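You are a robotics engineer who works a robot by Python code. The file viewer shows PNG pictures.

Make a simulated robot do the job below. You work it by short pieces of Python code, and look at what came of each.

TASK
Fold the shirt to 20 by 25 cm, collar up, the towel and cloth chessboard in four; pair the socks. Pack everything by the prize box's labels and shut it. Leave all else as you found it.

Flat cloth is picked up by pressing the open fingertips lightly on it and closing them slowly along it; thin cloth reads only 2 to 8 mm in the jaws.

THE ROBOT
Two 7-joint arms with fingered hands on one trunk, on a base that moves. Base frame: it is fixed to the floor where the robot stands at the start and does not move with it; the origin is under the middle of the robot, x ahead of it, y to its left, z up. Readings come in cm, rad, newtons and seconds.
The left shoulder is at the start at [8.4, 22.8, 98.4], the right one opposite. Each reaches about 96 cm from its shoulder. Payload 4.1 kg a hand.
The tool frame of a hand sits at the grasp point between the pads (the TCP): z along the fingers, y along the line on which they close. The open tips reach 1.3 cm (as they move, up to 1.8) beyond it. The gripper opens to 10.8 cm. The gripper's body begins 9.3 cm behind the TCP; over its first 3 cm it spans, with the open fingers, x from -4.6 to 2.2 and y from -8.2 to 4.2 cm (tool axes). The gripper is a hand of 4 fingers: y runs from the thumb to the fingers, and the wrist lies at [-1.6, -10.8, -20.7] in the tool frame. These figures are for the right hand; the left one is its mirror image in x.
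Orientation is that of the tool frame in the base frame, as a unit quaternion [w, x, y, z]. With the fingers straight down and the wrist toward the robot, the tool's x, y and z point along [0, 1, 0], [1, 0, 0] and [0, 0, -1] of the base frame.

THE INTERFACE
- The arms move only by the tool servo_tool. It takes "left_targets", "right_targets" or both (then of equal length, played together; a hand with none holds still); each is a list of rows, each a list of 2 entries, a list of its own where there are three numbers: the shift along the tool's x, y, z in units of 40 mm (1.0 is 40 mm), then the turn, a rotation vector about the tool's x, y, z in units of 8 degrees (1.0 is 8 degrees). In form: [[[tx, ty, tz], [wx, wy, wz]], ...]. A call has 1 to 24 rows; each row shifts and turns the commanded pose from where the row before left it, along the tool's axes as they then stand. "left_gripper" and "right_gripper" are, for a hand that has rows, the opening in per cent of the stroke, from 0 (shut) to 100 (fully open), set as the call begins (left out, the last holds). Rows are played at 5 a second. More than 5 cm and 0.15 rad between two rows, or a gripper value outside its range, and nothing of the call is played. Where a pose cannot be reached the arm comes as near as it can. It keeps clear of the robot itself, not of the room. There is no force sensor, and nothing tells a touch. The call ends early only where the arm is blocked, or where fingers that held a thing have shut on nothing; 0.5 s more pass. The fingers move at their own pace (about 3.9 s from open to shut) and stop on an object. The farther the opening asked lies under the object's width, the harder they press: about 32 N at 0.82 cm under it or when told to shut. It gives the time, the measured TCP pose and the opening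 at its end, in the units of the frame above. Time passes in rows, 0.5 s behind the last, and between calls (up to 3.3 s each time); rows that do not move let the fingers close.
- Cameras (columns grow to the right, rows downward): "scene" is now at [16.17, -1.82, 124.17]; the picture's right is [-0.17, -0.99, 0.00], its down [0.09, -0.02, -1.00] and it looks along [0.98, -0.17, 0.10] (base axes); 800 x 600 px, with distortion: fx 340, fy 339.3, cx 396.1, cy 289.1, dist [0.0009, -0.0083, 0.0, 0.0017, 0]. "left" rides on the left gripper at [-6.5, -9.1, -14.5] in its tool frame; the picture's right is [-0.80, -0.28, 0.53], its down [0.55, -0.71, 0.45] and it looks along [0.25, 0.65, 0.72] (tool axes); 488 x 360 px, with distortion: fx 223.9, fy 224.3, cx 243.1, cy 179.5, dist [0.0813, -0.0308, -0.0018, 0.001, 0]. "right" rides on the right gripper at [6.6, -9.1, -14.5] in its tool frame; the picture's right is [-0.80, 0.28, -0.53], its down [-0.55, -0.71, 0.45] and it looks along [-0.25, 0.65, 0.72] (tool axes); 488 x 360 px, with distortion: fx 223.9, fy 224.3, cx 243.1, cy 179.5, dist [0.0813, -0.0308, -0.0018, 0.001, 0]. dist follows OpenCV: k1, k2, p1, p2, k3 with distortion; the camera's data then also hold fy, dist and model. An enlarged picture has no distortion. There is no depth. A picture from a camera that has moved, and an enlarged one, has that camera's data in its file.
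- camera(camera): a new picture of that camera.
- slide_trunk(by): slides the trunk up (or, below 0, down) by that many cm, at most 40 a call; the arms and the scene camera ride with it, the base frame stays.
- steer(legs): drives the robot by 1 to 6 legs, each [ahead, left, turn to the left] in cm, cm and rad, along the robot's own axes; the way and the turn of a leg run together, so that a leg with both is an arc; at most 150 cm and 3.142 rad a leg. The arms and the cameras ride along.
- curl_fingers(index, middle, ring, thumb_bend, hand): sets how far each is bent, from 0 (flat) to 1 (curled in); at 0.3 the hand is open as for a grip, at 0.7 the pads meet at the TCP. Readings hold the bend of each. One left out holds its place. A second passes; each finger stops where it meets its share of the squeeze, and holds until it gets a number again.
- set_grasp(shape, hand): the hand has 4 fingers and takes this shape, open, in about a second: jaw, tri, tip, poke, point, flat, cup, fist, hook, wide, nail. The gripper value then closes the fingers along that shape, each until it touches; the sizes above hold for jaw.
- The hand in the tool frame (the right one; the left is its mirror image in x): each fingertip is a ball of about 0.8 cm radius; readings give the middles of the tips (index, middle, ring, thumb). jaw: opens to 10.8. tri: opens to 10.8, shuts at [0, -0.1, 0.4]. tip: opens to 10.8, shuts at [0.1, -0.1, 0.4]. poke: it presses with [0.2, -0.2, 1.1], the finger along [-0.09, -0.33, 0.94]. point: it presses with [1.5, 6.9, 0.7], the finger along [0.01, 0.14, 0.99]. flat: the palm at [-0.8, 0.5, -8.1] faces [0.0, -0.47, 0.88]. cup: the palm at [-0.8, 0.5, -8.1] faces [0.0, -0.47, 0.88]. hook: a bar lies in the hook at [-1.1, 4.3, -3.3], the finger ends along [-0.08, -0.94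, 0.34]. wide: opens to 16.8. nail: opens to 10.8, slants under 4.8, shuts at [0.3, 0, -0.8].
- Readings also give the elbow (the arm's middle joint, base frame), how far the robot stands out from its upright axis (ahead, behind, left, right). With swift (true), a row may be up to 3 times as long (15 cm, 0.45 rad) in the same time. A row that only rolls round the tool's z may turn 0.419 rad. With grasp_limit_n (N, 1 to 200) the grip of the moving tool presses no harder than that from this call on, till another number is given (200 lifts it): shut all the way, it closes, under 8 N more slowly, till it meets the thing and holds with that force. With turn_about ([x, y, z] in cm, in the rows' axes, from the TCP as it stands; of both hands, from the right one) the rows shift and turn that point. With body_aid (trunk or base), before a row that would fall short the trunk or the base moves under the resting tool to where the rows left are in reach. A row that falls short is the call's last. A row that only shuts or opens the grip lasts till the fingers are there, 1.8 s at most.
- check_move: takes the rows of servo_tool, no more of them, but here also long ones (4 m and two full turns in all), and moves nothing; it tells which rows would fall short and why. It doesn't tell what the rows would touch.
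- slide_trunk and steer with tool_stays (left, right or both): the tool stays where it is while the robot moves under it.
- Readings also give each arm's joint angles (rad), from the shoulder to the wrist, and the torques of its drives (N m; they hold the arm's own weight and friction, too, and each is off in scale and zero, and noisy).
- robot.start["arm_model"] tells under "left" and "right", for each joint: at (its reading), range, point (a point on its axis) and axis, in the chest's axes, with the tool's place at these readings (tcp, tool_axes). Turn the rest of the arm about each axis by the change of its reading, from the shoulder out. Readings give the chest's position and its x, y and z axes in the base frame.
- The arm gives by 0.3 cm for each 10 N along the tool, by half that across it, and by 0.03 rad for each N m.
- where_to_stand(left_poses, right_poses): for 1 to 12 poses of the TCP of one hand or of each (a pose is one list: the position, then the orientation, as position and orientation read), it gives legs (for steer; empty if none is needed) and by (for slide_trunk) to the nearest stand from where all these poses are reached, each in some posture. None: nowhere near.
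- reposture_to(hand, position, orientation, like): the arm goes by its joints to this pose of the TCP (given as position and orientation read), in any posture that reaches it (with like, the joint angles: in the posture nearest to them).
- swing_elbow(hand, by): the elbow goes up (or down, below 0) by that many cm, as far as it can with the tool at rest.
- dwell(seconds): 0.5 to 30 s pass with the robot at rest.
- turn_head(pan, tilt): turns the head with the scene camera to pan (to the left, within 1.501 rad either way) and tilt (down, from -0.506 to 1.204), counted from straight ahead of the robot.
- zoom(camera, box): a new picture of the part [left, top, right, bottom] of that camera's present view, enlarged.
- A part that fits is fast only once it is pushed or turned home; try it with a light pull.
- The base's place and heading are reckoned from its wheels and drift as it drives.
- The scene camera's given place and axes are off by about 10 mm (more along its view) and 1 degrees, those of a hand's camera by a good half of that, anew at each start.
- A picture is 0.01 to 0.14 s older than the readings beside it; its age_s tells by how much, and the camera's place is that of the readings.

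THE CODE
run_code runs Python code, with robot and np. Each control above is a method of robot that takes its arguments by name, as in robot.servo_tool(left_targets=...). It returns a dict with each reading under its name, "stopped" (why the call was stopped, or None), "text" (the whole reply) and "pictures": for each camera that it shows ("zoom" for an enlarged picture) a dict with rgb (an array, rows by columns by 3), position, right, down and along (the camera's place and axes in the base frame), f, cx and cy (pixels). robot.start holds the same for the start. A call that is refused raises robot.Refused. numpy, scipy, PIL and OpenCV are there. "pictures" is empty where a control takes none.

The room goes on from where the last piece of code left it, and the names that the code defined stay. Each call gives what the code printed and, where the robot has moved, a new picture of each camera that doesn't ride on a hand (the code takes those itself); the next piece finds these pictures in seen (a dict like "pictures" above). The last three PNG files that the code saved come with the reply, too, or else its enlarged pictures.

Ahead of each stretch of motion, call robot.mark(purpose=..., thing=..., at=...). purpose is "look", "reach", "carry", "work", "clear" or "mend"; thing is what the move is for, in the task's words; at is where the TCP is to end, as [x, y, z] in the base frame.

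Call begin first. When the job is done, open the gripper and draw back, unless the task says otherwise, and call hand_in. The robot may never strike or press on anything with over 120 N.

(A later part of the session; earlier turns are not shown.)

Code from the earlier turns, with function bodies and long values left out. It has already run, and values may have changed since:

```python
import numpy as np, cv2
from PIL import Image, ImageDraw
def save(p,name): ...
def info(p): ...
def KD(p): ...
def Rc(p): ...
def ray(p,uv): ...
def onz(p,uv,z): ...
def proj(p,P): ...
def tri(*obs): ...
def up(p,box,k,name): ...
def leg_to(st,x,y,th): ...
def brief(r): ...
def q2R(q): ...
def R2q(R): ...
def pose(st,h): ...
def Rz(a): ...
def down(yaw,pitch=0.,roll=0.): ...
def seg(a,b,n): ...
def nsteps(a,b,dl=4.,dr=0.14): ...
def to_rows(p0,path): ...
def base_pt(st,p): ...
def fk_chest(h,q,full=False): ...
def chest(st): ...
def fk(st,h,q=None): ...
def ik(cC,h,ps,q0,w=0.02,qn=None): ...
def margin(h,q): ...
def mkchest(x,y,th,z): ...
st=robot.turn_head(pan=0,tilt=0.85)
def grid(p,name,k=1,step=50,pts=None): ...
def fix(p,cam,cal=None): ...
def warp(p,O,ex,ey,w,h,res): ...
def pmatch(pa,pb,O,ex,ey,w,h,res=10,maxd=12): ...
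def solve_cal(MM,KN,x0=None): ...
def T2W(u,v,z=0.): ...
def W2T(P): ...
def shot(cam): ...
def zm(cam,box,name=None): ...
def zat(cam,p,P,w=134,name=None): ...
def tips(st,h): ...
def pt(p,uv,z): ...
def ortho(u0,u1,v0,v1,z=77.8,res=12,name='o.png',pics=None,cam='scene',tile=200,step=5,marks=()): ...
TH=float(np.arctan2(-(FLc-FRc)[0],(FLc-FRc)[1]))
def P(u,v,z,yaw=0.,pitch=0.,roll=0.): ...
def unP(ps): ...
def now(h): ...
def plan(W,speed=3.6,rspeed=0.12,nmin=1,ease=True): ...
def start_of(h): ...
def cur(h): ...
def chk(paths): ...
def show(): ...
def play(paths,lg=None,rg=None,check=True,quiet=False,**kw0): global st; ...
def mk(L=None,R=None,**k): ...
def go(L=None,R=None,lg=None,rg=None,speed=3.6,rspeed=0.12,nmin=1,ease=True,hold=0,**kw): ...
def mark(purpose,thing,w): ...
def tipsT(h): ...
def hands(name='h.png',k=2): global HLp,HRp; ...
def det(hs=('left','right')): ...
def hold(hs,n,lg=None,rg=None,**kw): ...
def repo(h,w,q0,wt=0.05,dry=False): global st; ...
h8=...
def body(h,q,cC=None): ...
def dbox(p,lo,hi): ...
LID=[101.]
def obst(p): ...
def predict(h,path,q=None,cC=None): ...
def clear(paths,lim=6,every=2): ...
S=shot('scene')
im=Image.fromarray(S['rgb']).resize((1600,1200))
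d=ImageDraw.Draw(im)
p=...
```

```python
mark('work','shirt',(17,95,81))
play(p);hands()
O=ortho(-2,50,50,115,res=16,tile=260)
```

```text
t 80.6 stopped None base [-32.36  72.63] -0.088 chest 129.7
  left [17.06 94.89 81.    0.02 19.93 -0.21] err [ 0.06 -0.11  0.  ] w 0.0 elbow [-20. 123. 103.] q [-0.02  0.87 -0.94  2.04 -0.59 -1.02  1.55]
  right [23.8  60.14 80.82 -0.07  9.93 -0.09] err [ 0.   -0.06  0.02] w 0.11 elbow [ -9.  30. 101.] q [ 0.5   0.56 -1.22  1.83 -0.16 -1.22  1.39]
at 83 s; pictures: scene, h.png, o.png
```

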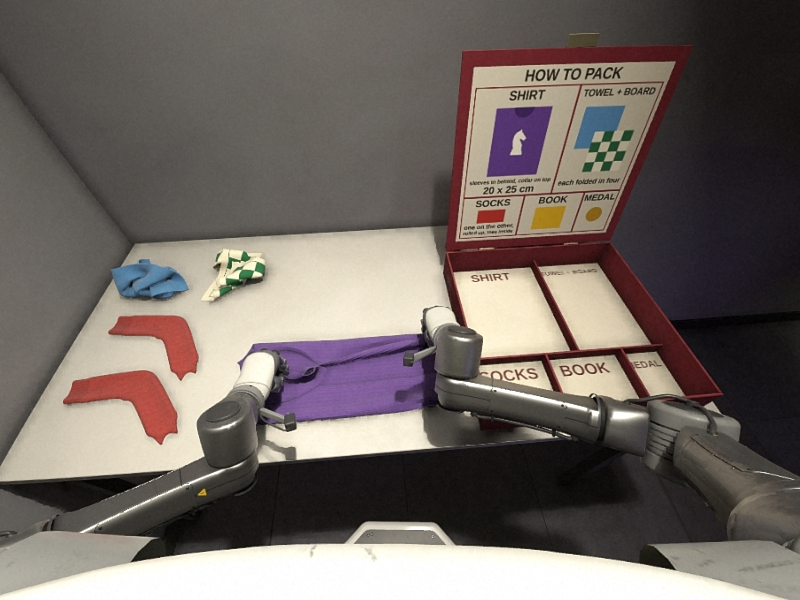

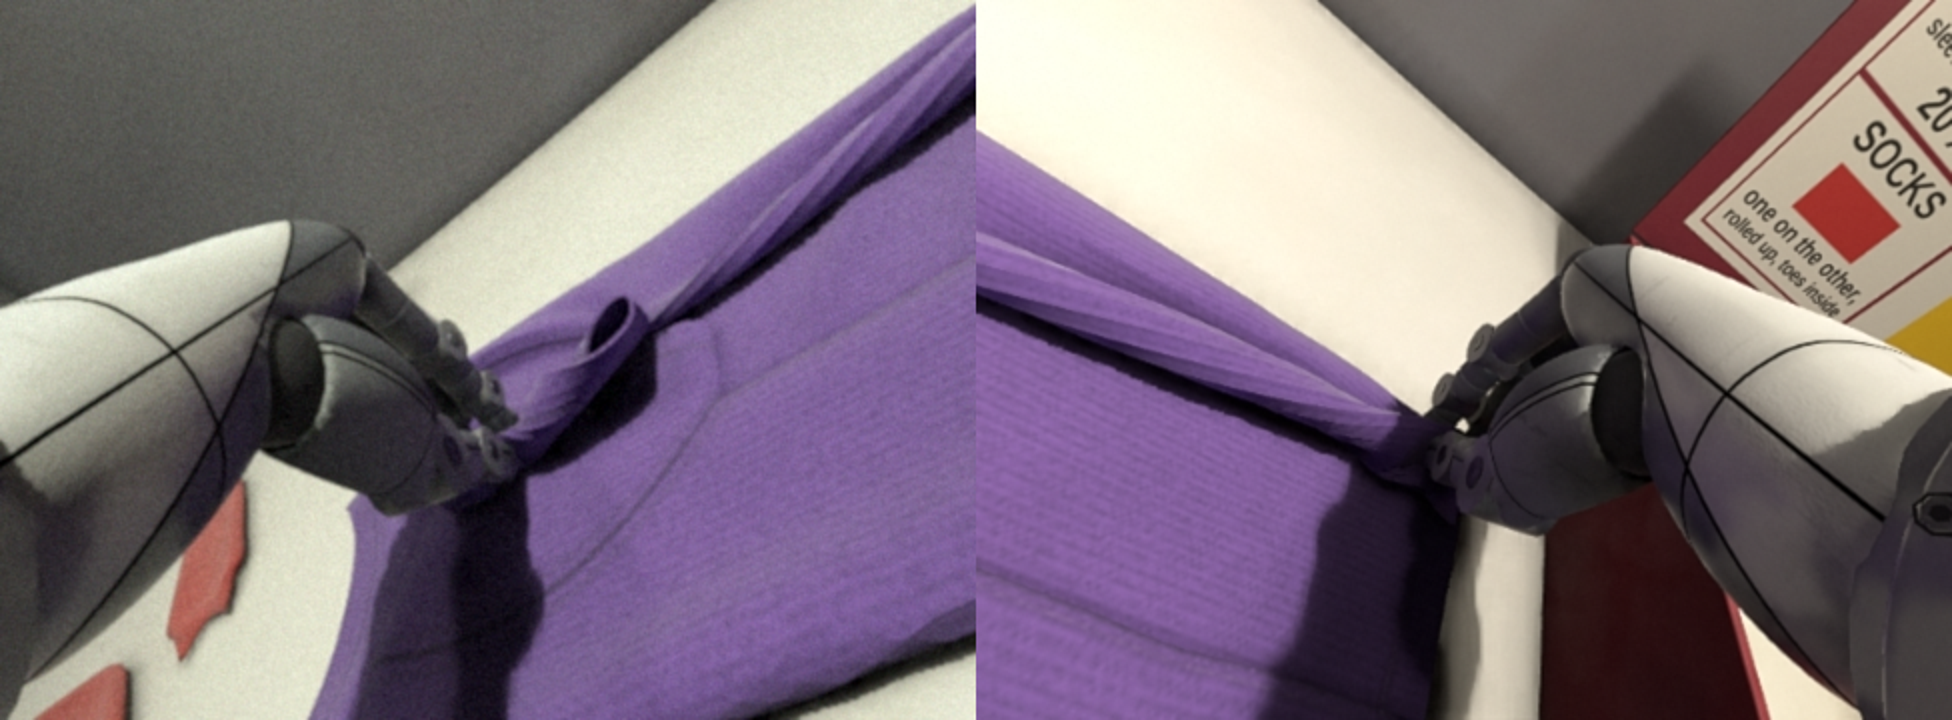

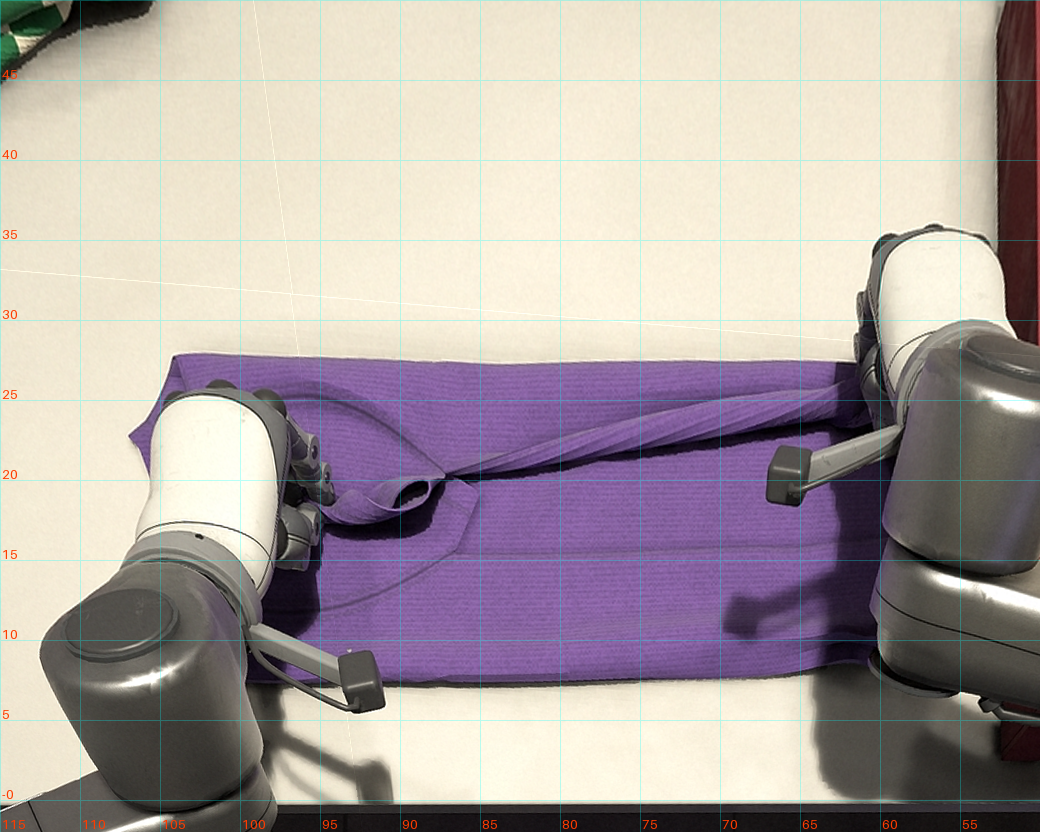

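```python
mark('clear','shirt',(16,98,92))
p=mk(L=[(15,95,81.6,0,20),(13,95.5,84,0,16),(17,101,93,-15,0)],R=[(21.5,60.2,81.2,0,10),(19,60.2,83.5,0,8),(20,57,93,15,0)],speed=2.6)
for h in p: p[h]=[start_of(h)]*4+p[h]
print(chk(p));clear(p)
play(p,35,35)
O=ortho(-2,50,50,115,res=16,tile=260)
```

```text
(True, 'every row is in reach')
 clear left {} end q [ 0.25  1.39 -0.9   2.38  0.32 -0.94  1.2 ] min margin 0.11
 clear right {('fore', 'box'): (4.9, 2), ('palm', 'box'): (4.3, 0), ('thenar', 'box'): (5.7, 0)} end q [ 0.66  0.81 -1.11  2.23  0.37 -1.33  1.1 ] min margin 0.29
t 88.4 stopped None base [-32.36  72.63] -0.088 chest 129.7
  left [ 17.03 100.94  93.02 -15.04   0.19  -0.13] err [ 0.03 -0.06  0.02] w 3.91 elbow [-13. 132. 121.] q [ 0.23  1.39 -0.88  2.39  0.32 -0.94  1.2 ]
  right [19.97 57.01 92.97 14.7   0.16 -0.01] err [-0.03  0.01 -0.03] w 3.99 elbow [ -6.  23. 109.] q [ 0.65  0.81 -1.11  2.24  0.35 -1.34  1.11]
at 88 s; pictures: scene, o.png
```

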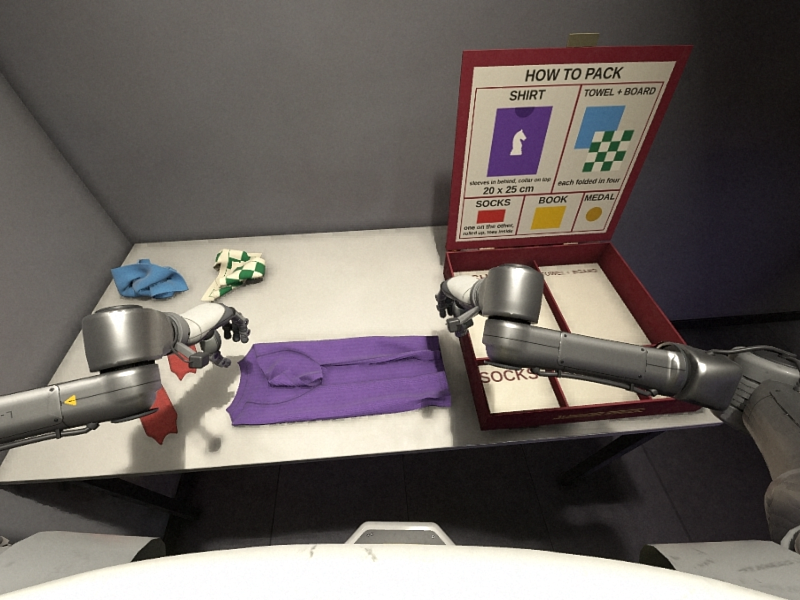

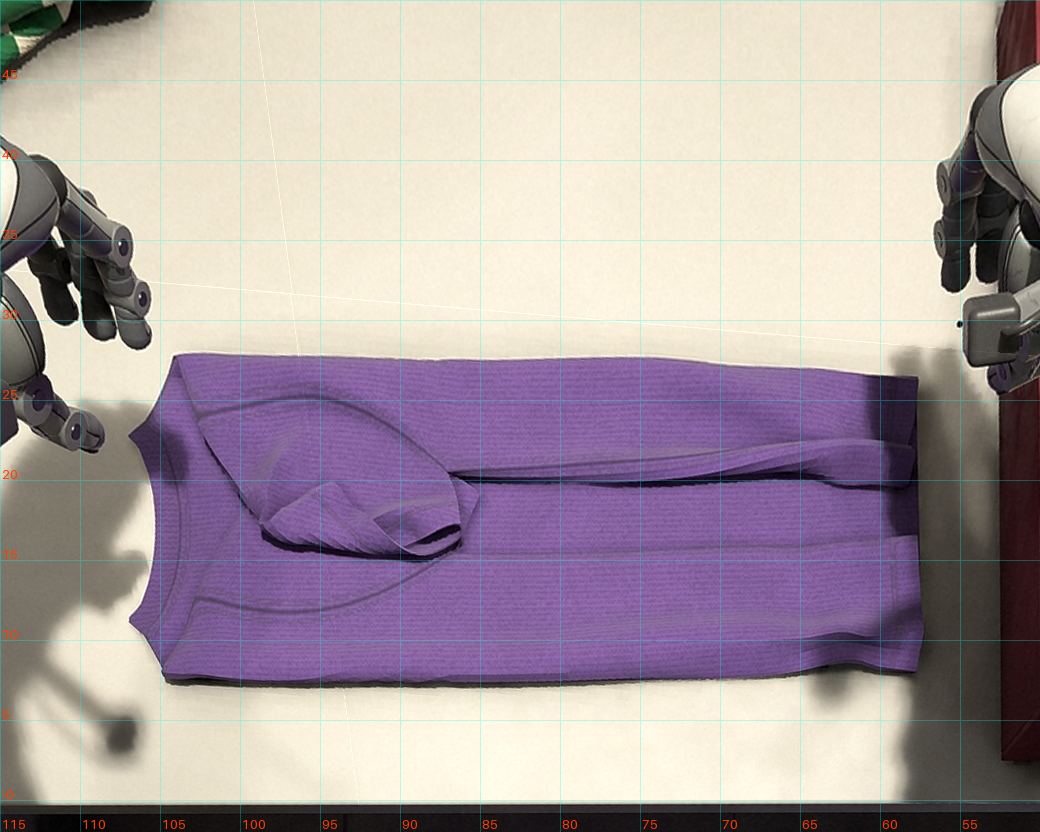

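```python
hands()
def cCat(u,v,hd,z):
    b=T2W(u,v);return mkchest(b[0],b[1],TH+np.radians(hd),z)
def trace(h,ws,cC=None,q=None,verbose=True):
    W={h:ws};p=plan(W,speed=6,rspeed=0.25,ease=False)[h]
    q=np.array(st[h+'_joint angles']) if q is None else np.array(q);worst=0;mm=9;best={};Q=[]
    for i,ps in enumerate([P(*ws[0])]+p):
        q,e,er=ik(cC or chest(st),h,ps,q,w=0.3);worst=max(worst,e+30*er);mm=min(mm,margin(h,q).min());Q.append(q)
        for c,r,n in body(h,q,cC):
            for k,d in obst(c).items():
                if d-r<best.get((n,k),(3,))[0]: best[(n,k)]=(round(float(d-r),1),i)
    if verbose: print(h,'err %.2f margin %.2f'%(worst,mm),'end q',q,'elbow',body(h,q,cC)[5][0].round(0),best)
    return Q
print('half fold: right far / left near')
Q1=trace('right',[cur('right'),(24,60,80,90),(24,82,101,90),(24,102,81,90)])
Q2=trace('left',[cur('left'),(12,75,90,-70),(10.5,60,80,-90),(10.5,82,101,-90),(10.5,102,81,-90)])
print('half fold: left far / right near')
Q3=trace('right',[cur('right'),(10.5,60,80,90),(10.5,82,101,90),(10.5,102,81,90)])
Q4=trace('left',[cur('left'),(24,75,90,-70),(24,60,80,-90),(24,82,101,-90),(24,102,81,-90)])
print('carry: right outward')
Q5=trace('right',[cur('right'),(15,75,90,-30),(10.5,84,80,-70),(10.5,84,106,-70),(30,50,108,-30),(44,32,106,0),(22,32,81,0)])
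Q6=trace('left',[cur('left'),(24,84,80,-90),(24,84,106,-90),(40,62,108,-50),(44,46,106,-20),(22,46,81,-20)])
```

```text
half fold: right far / left near
right err 0.19 margin 0.00 end q [ 1.23 -0.4  -1.31  0.47  1.63 -0.75 -0.79] elbow [  2.  69. 115.] {('thenar', 'box'): (0.6, 5)}
left err 0.01 margin 0.01 end q [ 0.69  1.41 -1.44  2.08  1.74 -0.46 -1.03] elbow [ -6. 130. 125.] {}
half fold: left far / right near
right err 0.01 margin 0.28 end q [ 1.14 -0.12 -1.65  1.32  1.01 -0.63  0.17] elbow [  6.  59. 112.] {('thenar', 'box'): (0.6, 5)}
left err 0.00 margin 0.13 end q [ 0.7   1.17 -1.15  1.65  1.93 -0.81 -1.22] elbow [ -1. 126. 120.] {}
carry: right outward
right err 20.67 margin 0.00 end q [ 0.2  -0.    0.29  1.79  0.15 -1.36 -0.31] elbow [-17.  47.  93.] {}
left err 0.02 margin 0.13 end q [ 1.15  0.01 -1.72  1.3   0.45 -1.14  1.7 ] elbow [ 10.  83. 112.] {('thenar', 'box'): (2.6, 23)}
at 88 s; pictures: h.png
```

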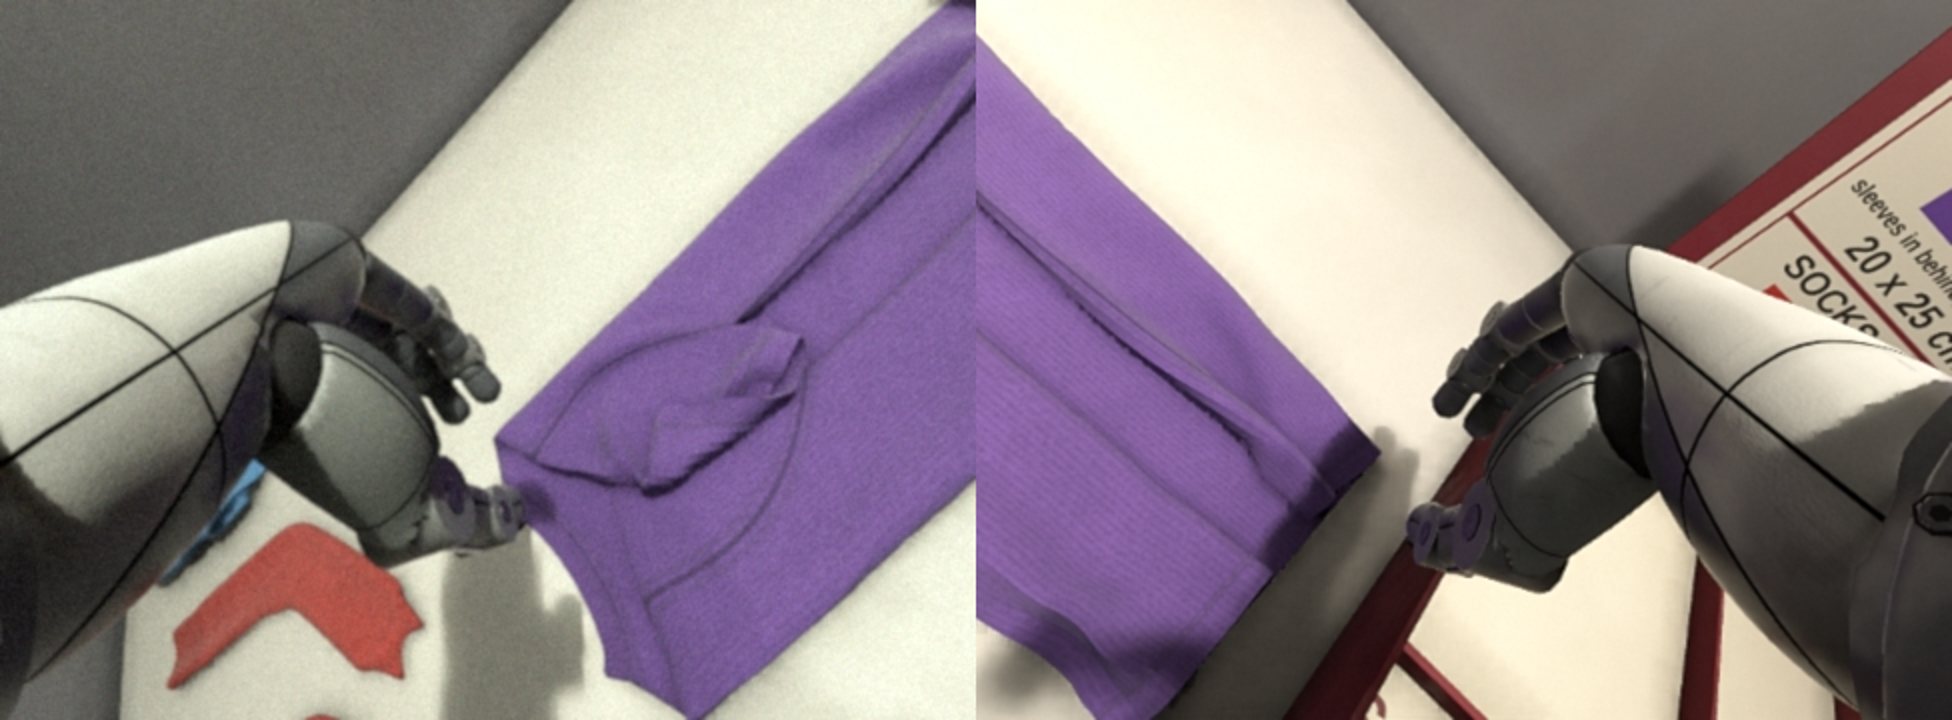

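```python
def armgap(Qs):
    best=(99,)
    for i,(a,b) in enumerate(zip(Qs['left'],Qs['right'])):
        A_,B_=body('left',a),body('right',b)
        for c,r,n in A_:
            for c2,r2,n2 in B_:
                d=np.linalg.norm(c-c2)-r-r2
                if d<best[0]: best=(round(float(d),1),n,n2,i)
    print(' arm gap',best)
p=mk(L=[(23,78,90,-62),(24.2,61.3,84,-90),(24.2,60.9,81.6,-90)],R=[(13,60,90,65),(10.6,61.2,84,90),(10.6,60.9,81.6,90)],speed=3.8,rspeed=0.13)
print(len(p['left']),chk(p));armgap(clear(p))
mark('reach','shirt',(24.2,60.9,79.7))
play(p,35,35);hands()
```

```text
14 (True, 'every row is in reach')
 clear left {} end q [ 1.    0.46 -1.39  1.56  1.23 -0.7  -0.24] min margin 0.16
 clear right {('palm', 'box'): (5.2, 12), ('thenar', 'box'): (2.7, 12)} end q [ 0.88  0.89 -1.53  2.07  1.13 -0.62 -0.31] min margin 0.23
 arm gap (5.3, 'palm', 'palm', 5)
t 92.3 stopped None base [-32.36  72.63] -0.088 chest 129.63
  left [ 24.17  60.81  81.6  -90.04  -0.02   0.23] err [-0.03 -0.09  0.  ] w 3.91 elbow [ 12. 102. 114.] q [ 1.04  0.48 -1.45  1.59  1.22 -0.65 -0.19]
  right [10.63 60.85 81.64 90.08  0.23  0.02] err [ 0.03 -0.05  0.04] w 3.99 elbow [ -2.  22. 116.] q [ 0.9   0.9  -1.55  2.09  1.11 -0.6  -0.28]
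at 92 s; pictures: scene, h.png
```

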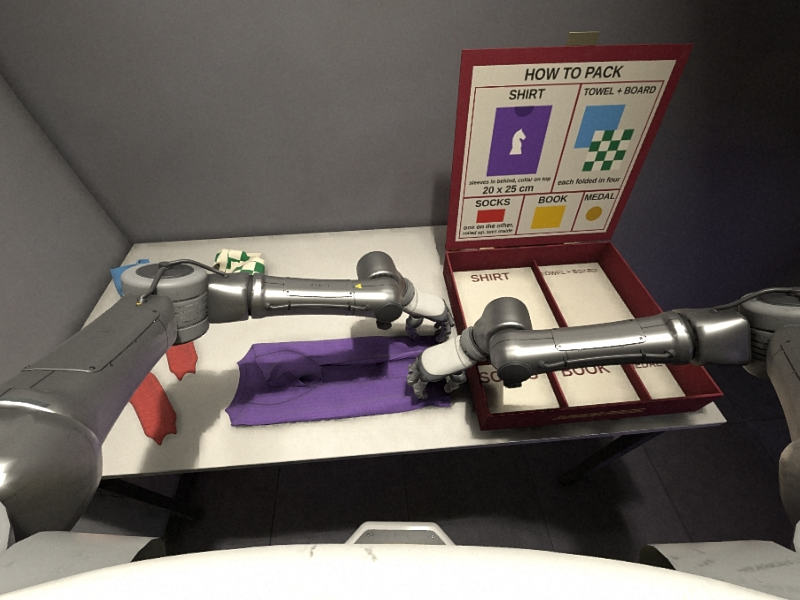

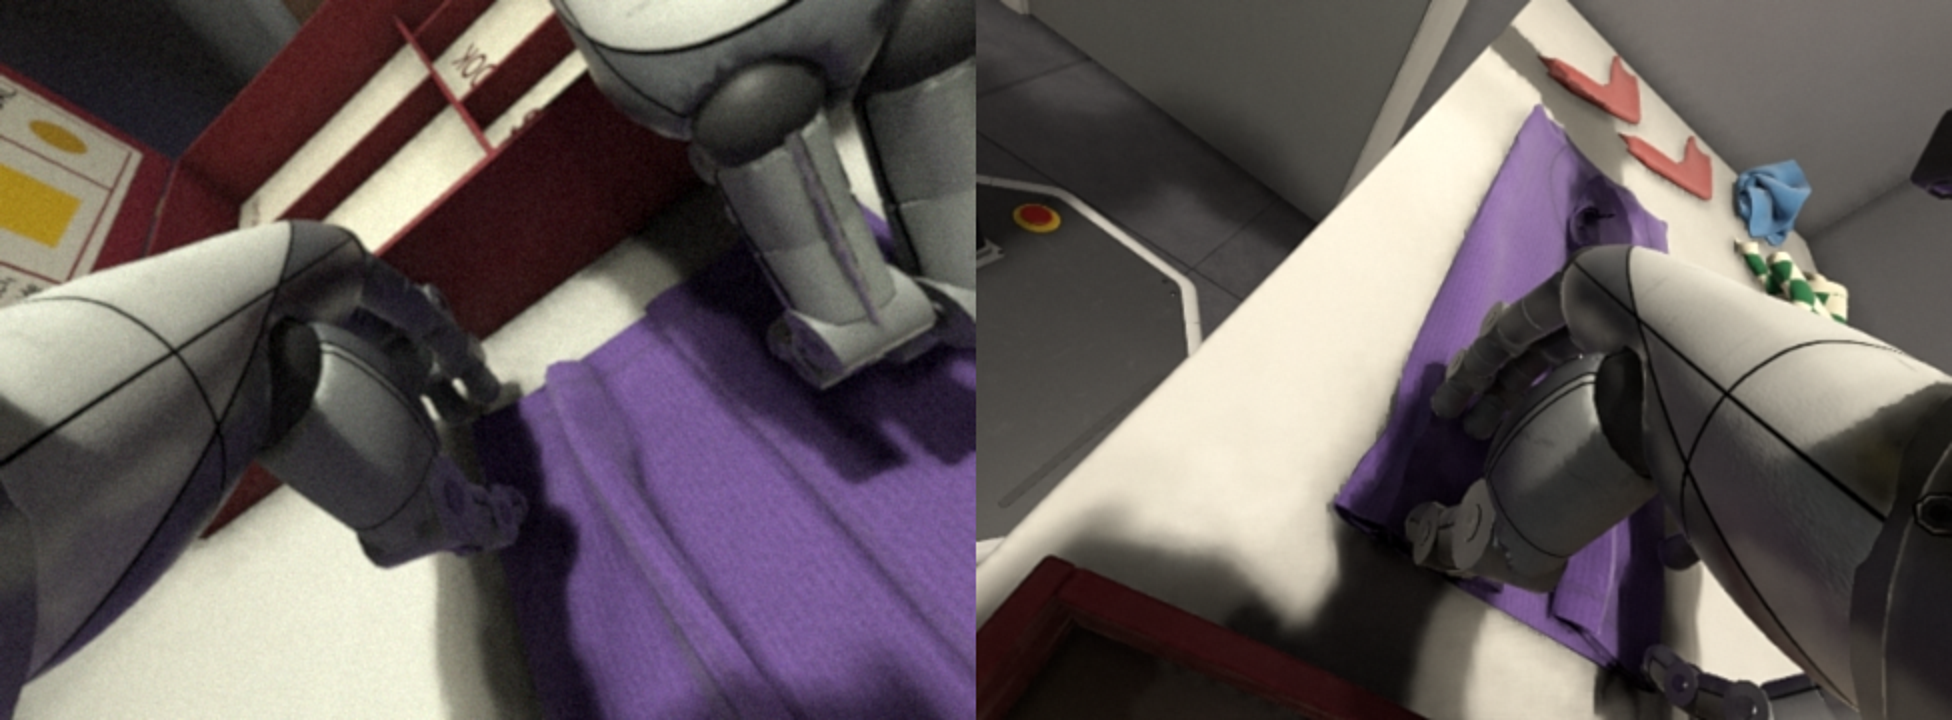

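```python
go(L=[(24.2,61.0,79.3,-90)],R=[(10.6,61.0,79.3,90)],speed=1.0);det()
hold(('left','right'),7,0,0);det();hands()
O=ortho(-2,50,50,115,res=16,tile=260)
```

```text
t 93.6 stopped None base [-32.36  72.63] -0.088 chest 129.65
  left [ 24.23  60.86  79.59 -89.93   0.2    0.36] err [ 0.03 -0.14  0.29] w 3.91 elbow [ 12. 101. 112.] q [ 1.01  0.46 -1.46  1.53  1.23 -0.63 -0.23]
  right [10.66 61.09 79.57 90.19  0.35 -0.09] err [0.06 0.09 0.27] w 3.25 elbow [ -2.  22. 115.] q [ 0.88  0.87 -1.57  2.04  1.1  -0.58 -0.31]
   left tips [[-0.8, 2.5, 0.39], [1.0, 2.64, 0.35], [2.76, 2.69, -0.01], [0.14, -2.7, 0.37]] bend [0.57, 0.57, 0.56, 0.55] tq [19.48, 3.14, 4.41, 3.5, -0.42, 0.43, -0.14] tipz [79.2  79.26 79.63 79.21]
   right tips [[0.94, 2.25, 0.45], [-0.98, 2.32, 0.3], [-2.71, 1.97, -0.02], [-0.08, -1.94, 0.18]] bend [0.6, 0.59, 0.61, 0.59] tq [14.64, 6.94, 5.77, 3.59, -0.53, -0.23, 0.23] tipz [79.13 79.29 79.61 79.38]
t 97.7 stopped None base [-32.36  72.63] -0.088 chest 129.64
  left [ 24.27  60.86  79.66 -89.93   0.09   0.35] err [ 0.07 -0.14  0.36] w 0.0 elbow [ 12. 101. 112.] q [ 1.02  0.46 -1.46  1.53  1.23 -0.63 -0.23]
  right [10.7  61.09 79.58 90.19  0.36 -0.2 ] err [0.1  0.09 0.28] w 0.69 elbow [ -2.  22. 115.] q [ 0.88  0.87 -1.57  2.04  1.1  -0.57 -0.31]
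   left tips [[-0.97, 0.37, 0.5], [0.9, 0.16, 0.31], [2.65, -0.02, 0.01], [-0.09, -0.95, 0.43]] bend [0.68, 0.72, 0.72, 0.71] tq [19.05, 3.15, 3.21, 2.8, -0.53, 0.31, -0.22] tipz [79.15 79.36 79.67 79.23]
   right tips [[0.45, 1.28, 0.41], [-1.02, 0.91, 0.29], [-2.64, 0.54, 0.0], [0.13, -0.34, -0.02]] bend [0.67, 0.69, 0.71, 0.69] tq [12.7, 6.82, 4.75, 3.52, -0.26, -0.45, 0.29] tipz [79.18 79.3  79.59 79.6 ]
at 98 s; pictures: scene, h.png, o.png
```

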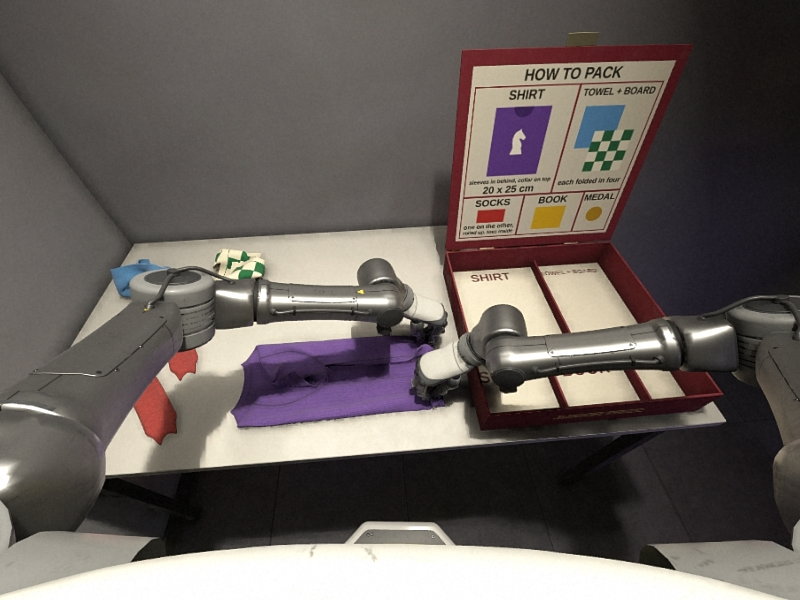

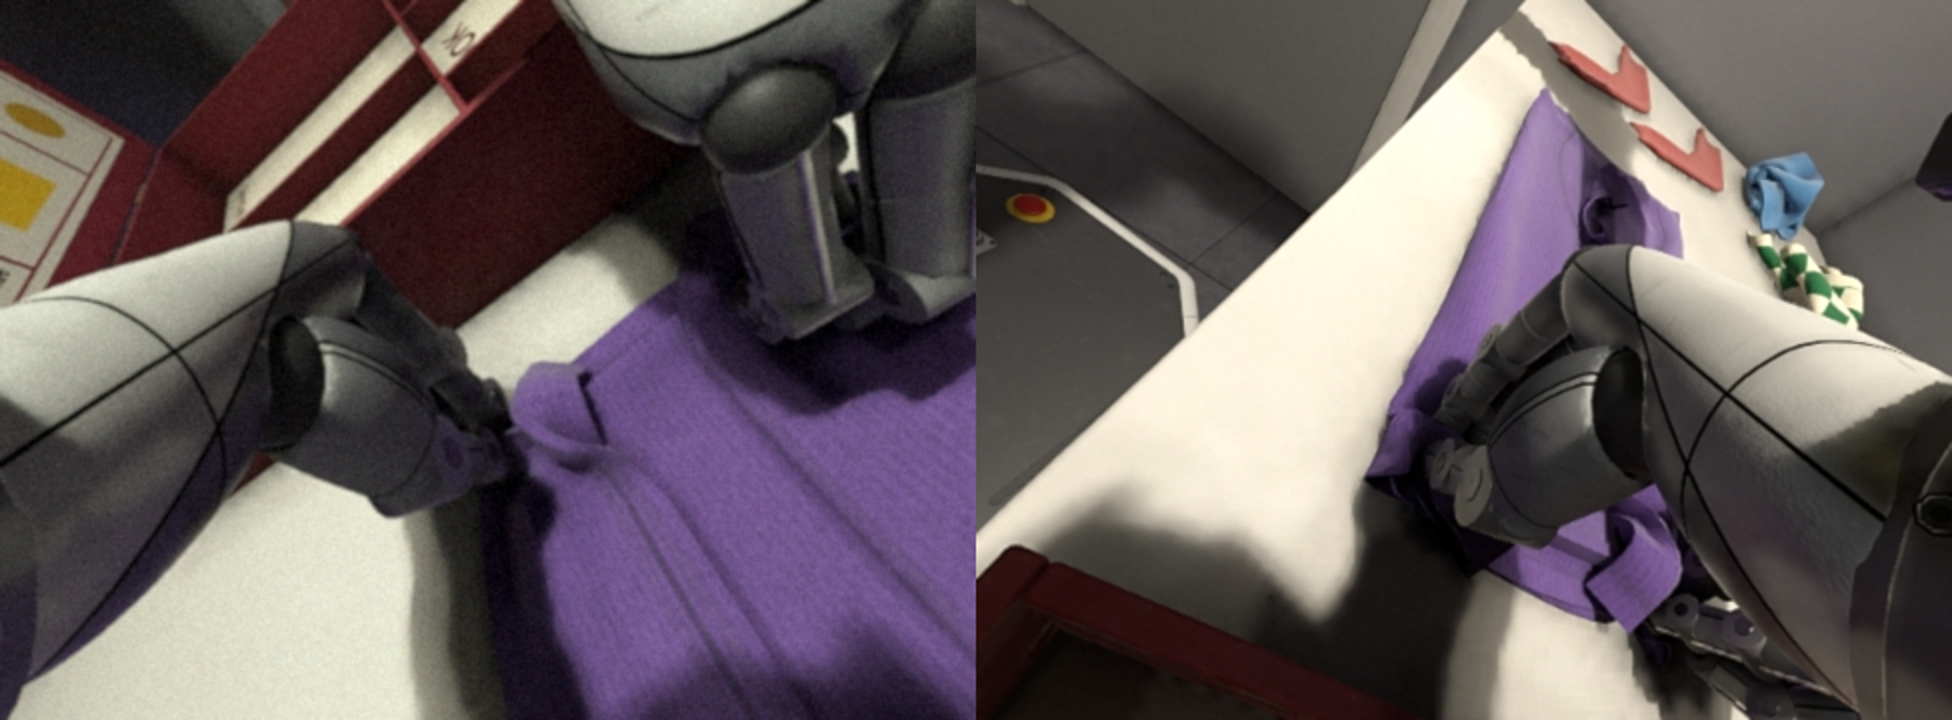

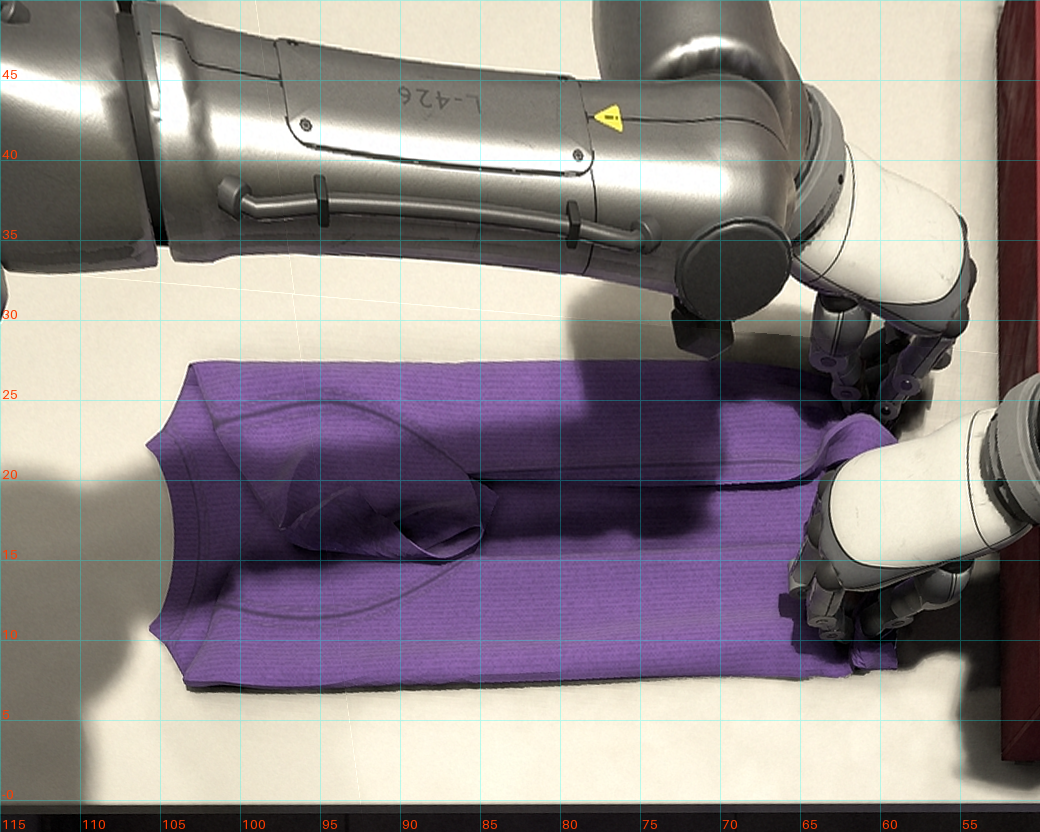

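```python
vs=[(61.6,82.5),(66,89.5),(78,96.3),(92,91),(98.5,82.8)]
p=mk(L=[(24.2,v,z,-90) for v,z in vs],R=[(10.6,v,z,90) for v,z in vs],speed=2.6)
print(len(p['left']),chk(p));armgap(clear(p))
mark('work','shirt',(24.2,98.5,82.8))
n=6
play({h:x[:n] for h,x in p.items()});hands()
```

```text
21 (True, 'every row is in reach')
 clear left {} end q [ 0.79  1.17 -1.23  1.73  1.9  -0.75 -1.1 ] min margin 0.49
 clear right {('palm', 'box'): (4.6, 0), ('thenar', 'box'): (2.3, 0)} end q [ 1.07 -0.02 -1.55  1.48  0.94 -0.75  0.14] min margin 0.28
 arm gap (5.8, 'palm', 'palm', 10)
t 100.1 stopped None base [-32.36  72.63] -0.088 chest 129.66
  left [ 24.18  67.91  91.32 -89.92   0.1    0.24] err [-0.02  0.01  0.07] w 0.0 elbow [ 12. 110. 120.] q [ 1.11  0.74 -1.38  1.88  1.31 -0.74 -0.15]
  right [10.56 67.91 91.22 90.19  0.23  0.02] err [-0.04  0.   -0.03] w 0.0 elbow [  2.  25. 118.] q [ 1.02  0.82 -1.46  2.23  1.08 -0.78 -0.02]
at 100 s; pictures: scene, h.png
```

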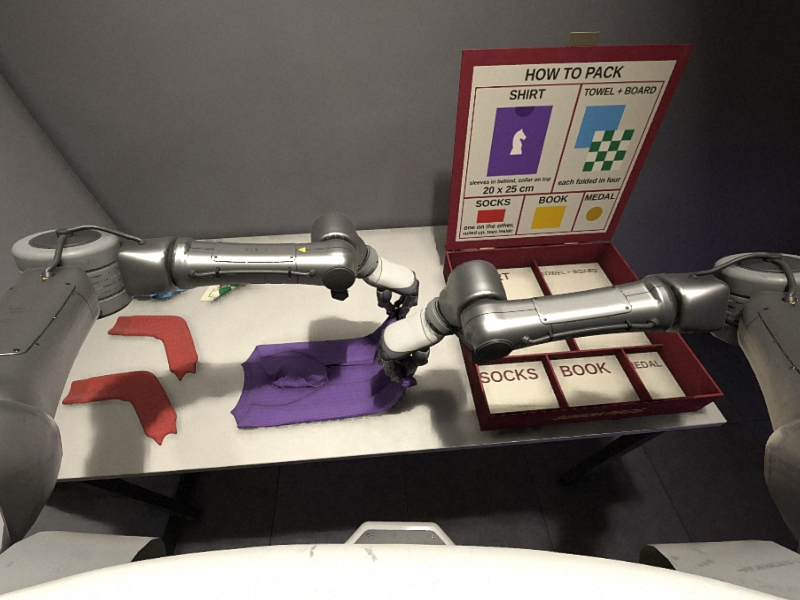

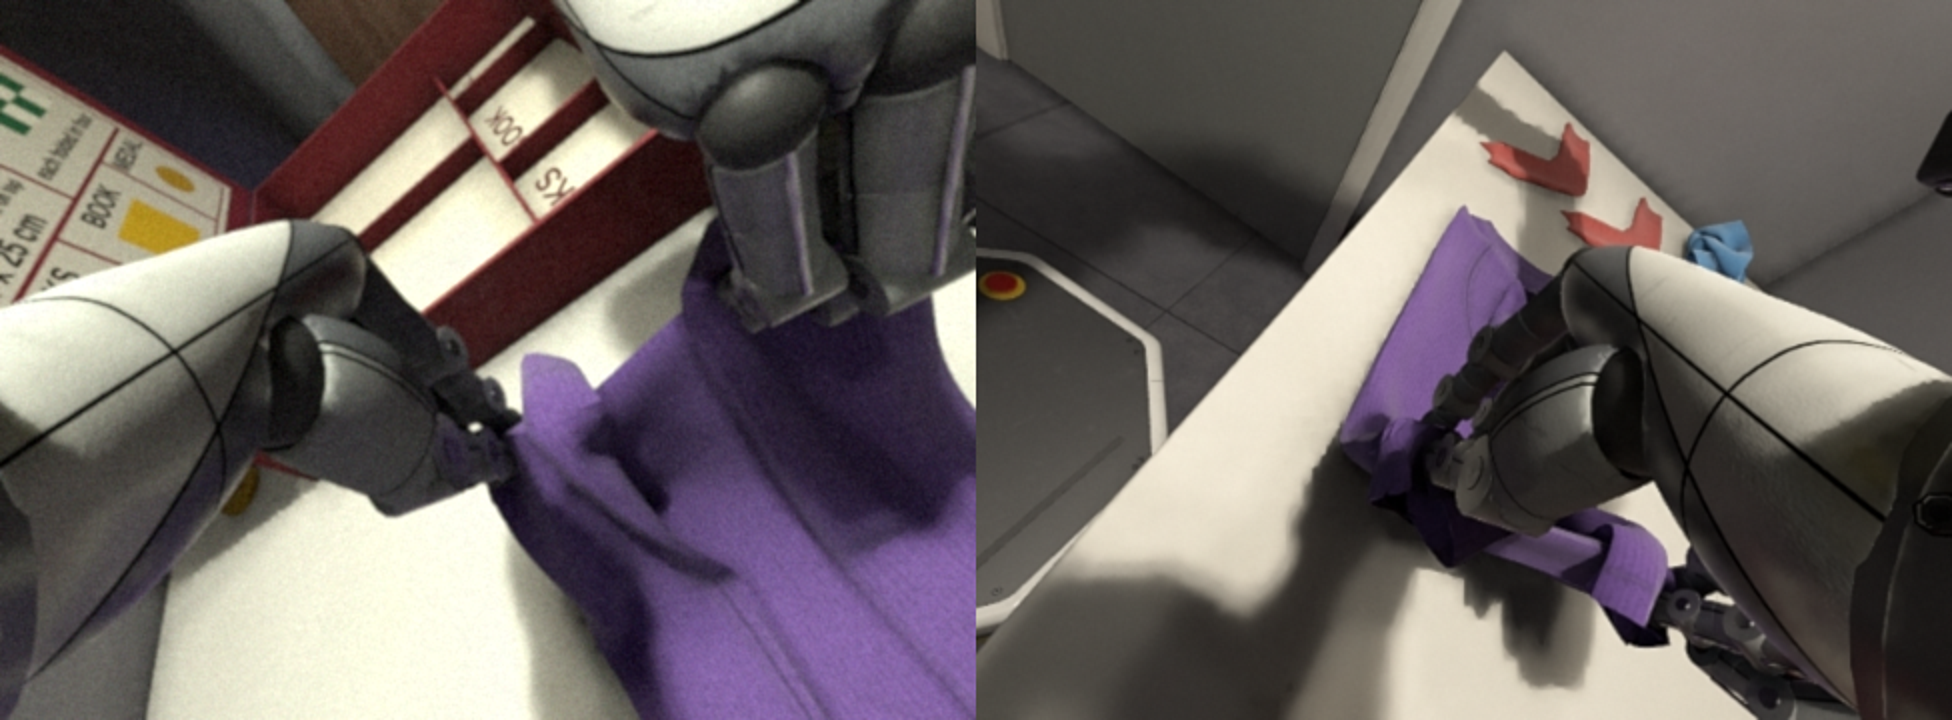

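```python
play({h:x[n:] for h,x in p.items()});hands()
O=ortho(-2,40,65,120,res=18,tile=220)
```

```text
t 104.4 stopped None base [-32.36  72.63] -0.088 chest 129.69
  left [ 24.19  98.46  82.77 -89.93  -0.11  -0.01] err [-0.01 -0.04 -0.03] w 0.0 elbow [  1. 125. 121.] q [ 0.8   1.18 -1.24  1.75  1.88 -0.73 -1.08]
  right [10.59 98.47 82.81 90.08  0.23  0.02] err [-0.01 -0.03  0.01] w 0.0 elbow [  6.  54. 110.] q [ 1.06 -0.01 -1.55  1.5   0.92 -0.76  0.14]
at 104 s; pictures: scene, h.png, o.png
```

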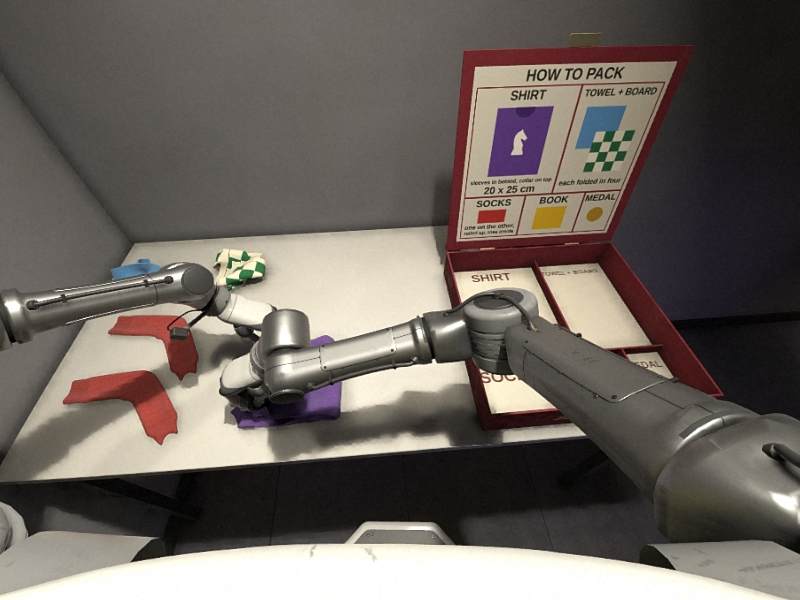

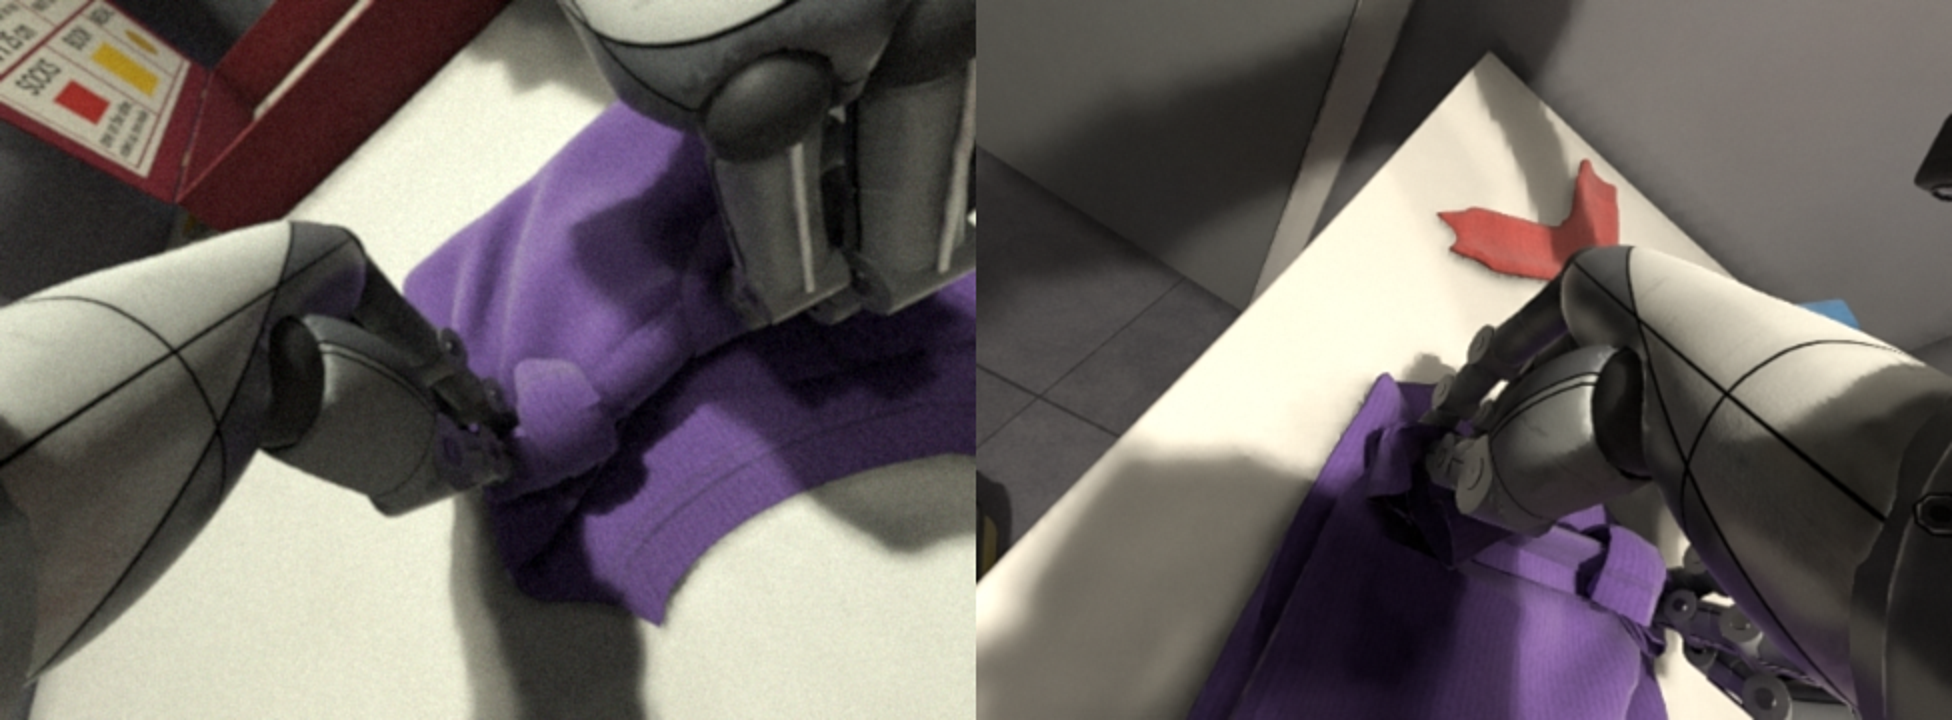

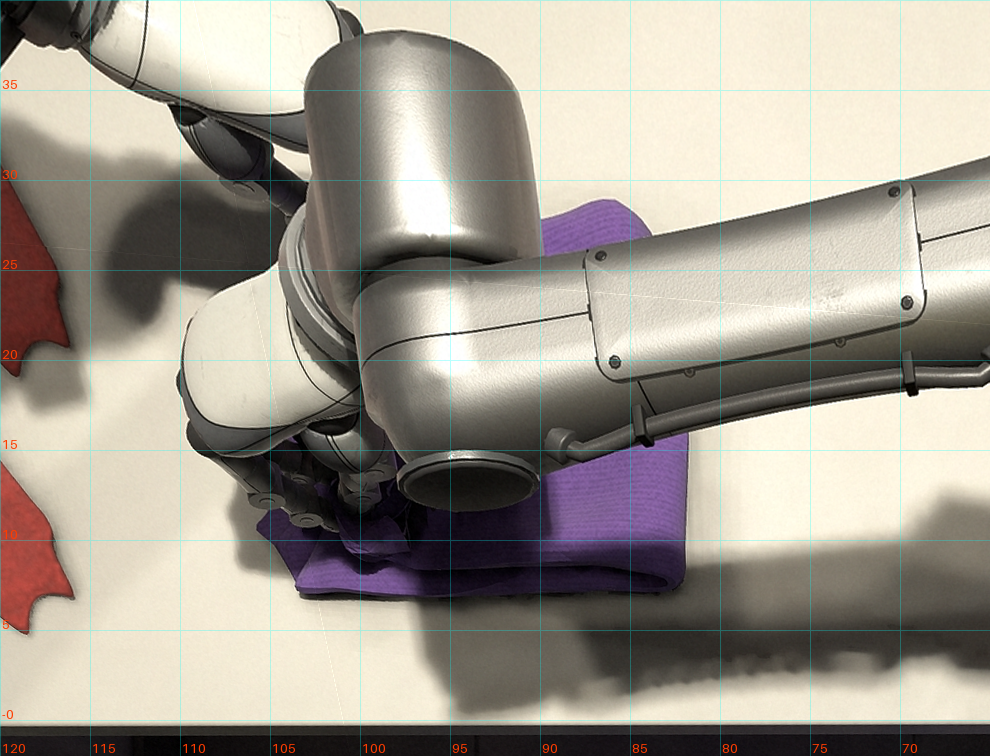

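```python
go(L=[(24.2,97.3,81.6,-90)],R=[(10.6,97.3,81.6,90)],speed=1.0,quiet=True)
mark('clear','shirt',(22,97,90))
p=mk(L=[(24.2,98.2,84.5,-90),(23.5,98,91,-90)],R=[(10.6,98.2,84.5,90),(12,64,93,30)],speed=3.4,rspeed=0.13)
for h in p: p[h]=[start_of(h)]*4+p[h]
print(len(p['left']),chk(p));armgap(clear(p))
play(p,35,35);hands()
O=ortho(-2,40,65,120,res=18,tile=220)
```

```text
17 (True, 'every row is in reach')
 clear left {} end q [ 0.9   1.31 -1.23  1.91  1.92 -0.78 -0.97] min margin 0.6
 clear right {} end q [ 0.64  0.74 -1.23  2.38  0.3  -1.38  1.01] min margin 0.13
 arm gap (5.4, 'palm', 'palm', 3)
t 110.3 stopped None base [-32.36  72.63] -0.088 chest 129.66
  left [ 23.53  97.94  91.02 -89.93  -0.11  -0.01] err [ 0.03 -0.06  0.02] w 3.95 elbow [ -0. 127. 127.] q [ 0.89  1.31 -1.23  1.92  1.91 -0.77 -0.96]
  right [12.02 63.95 93.01 30.14  0.16 -0.03] err [ 0.02 -0.05  0.01] w 3.8 elbow [ -5.  25. 108.] q [ 0.67  0.75 -1.27  2.39  0.29 -1.36  1.05]
at 110 s; pictures: scene, h.png, o.png
```

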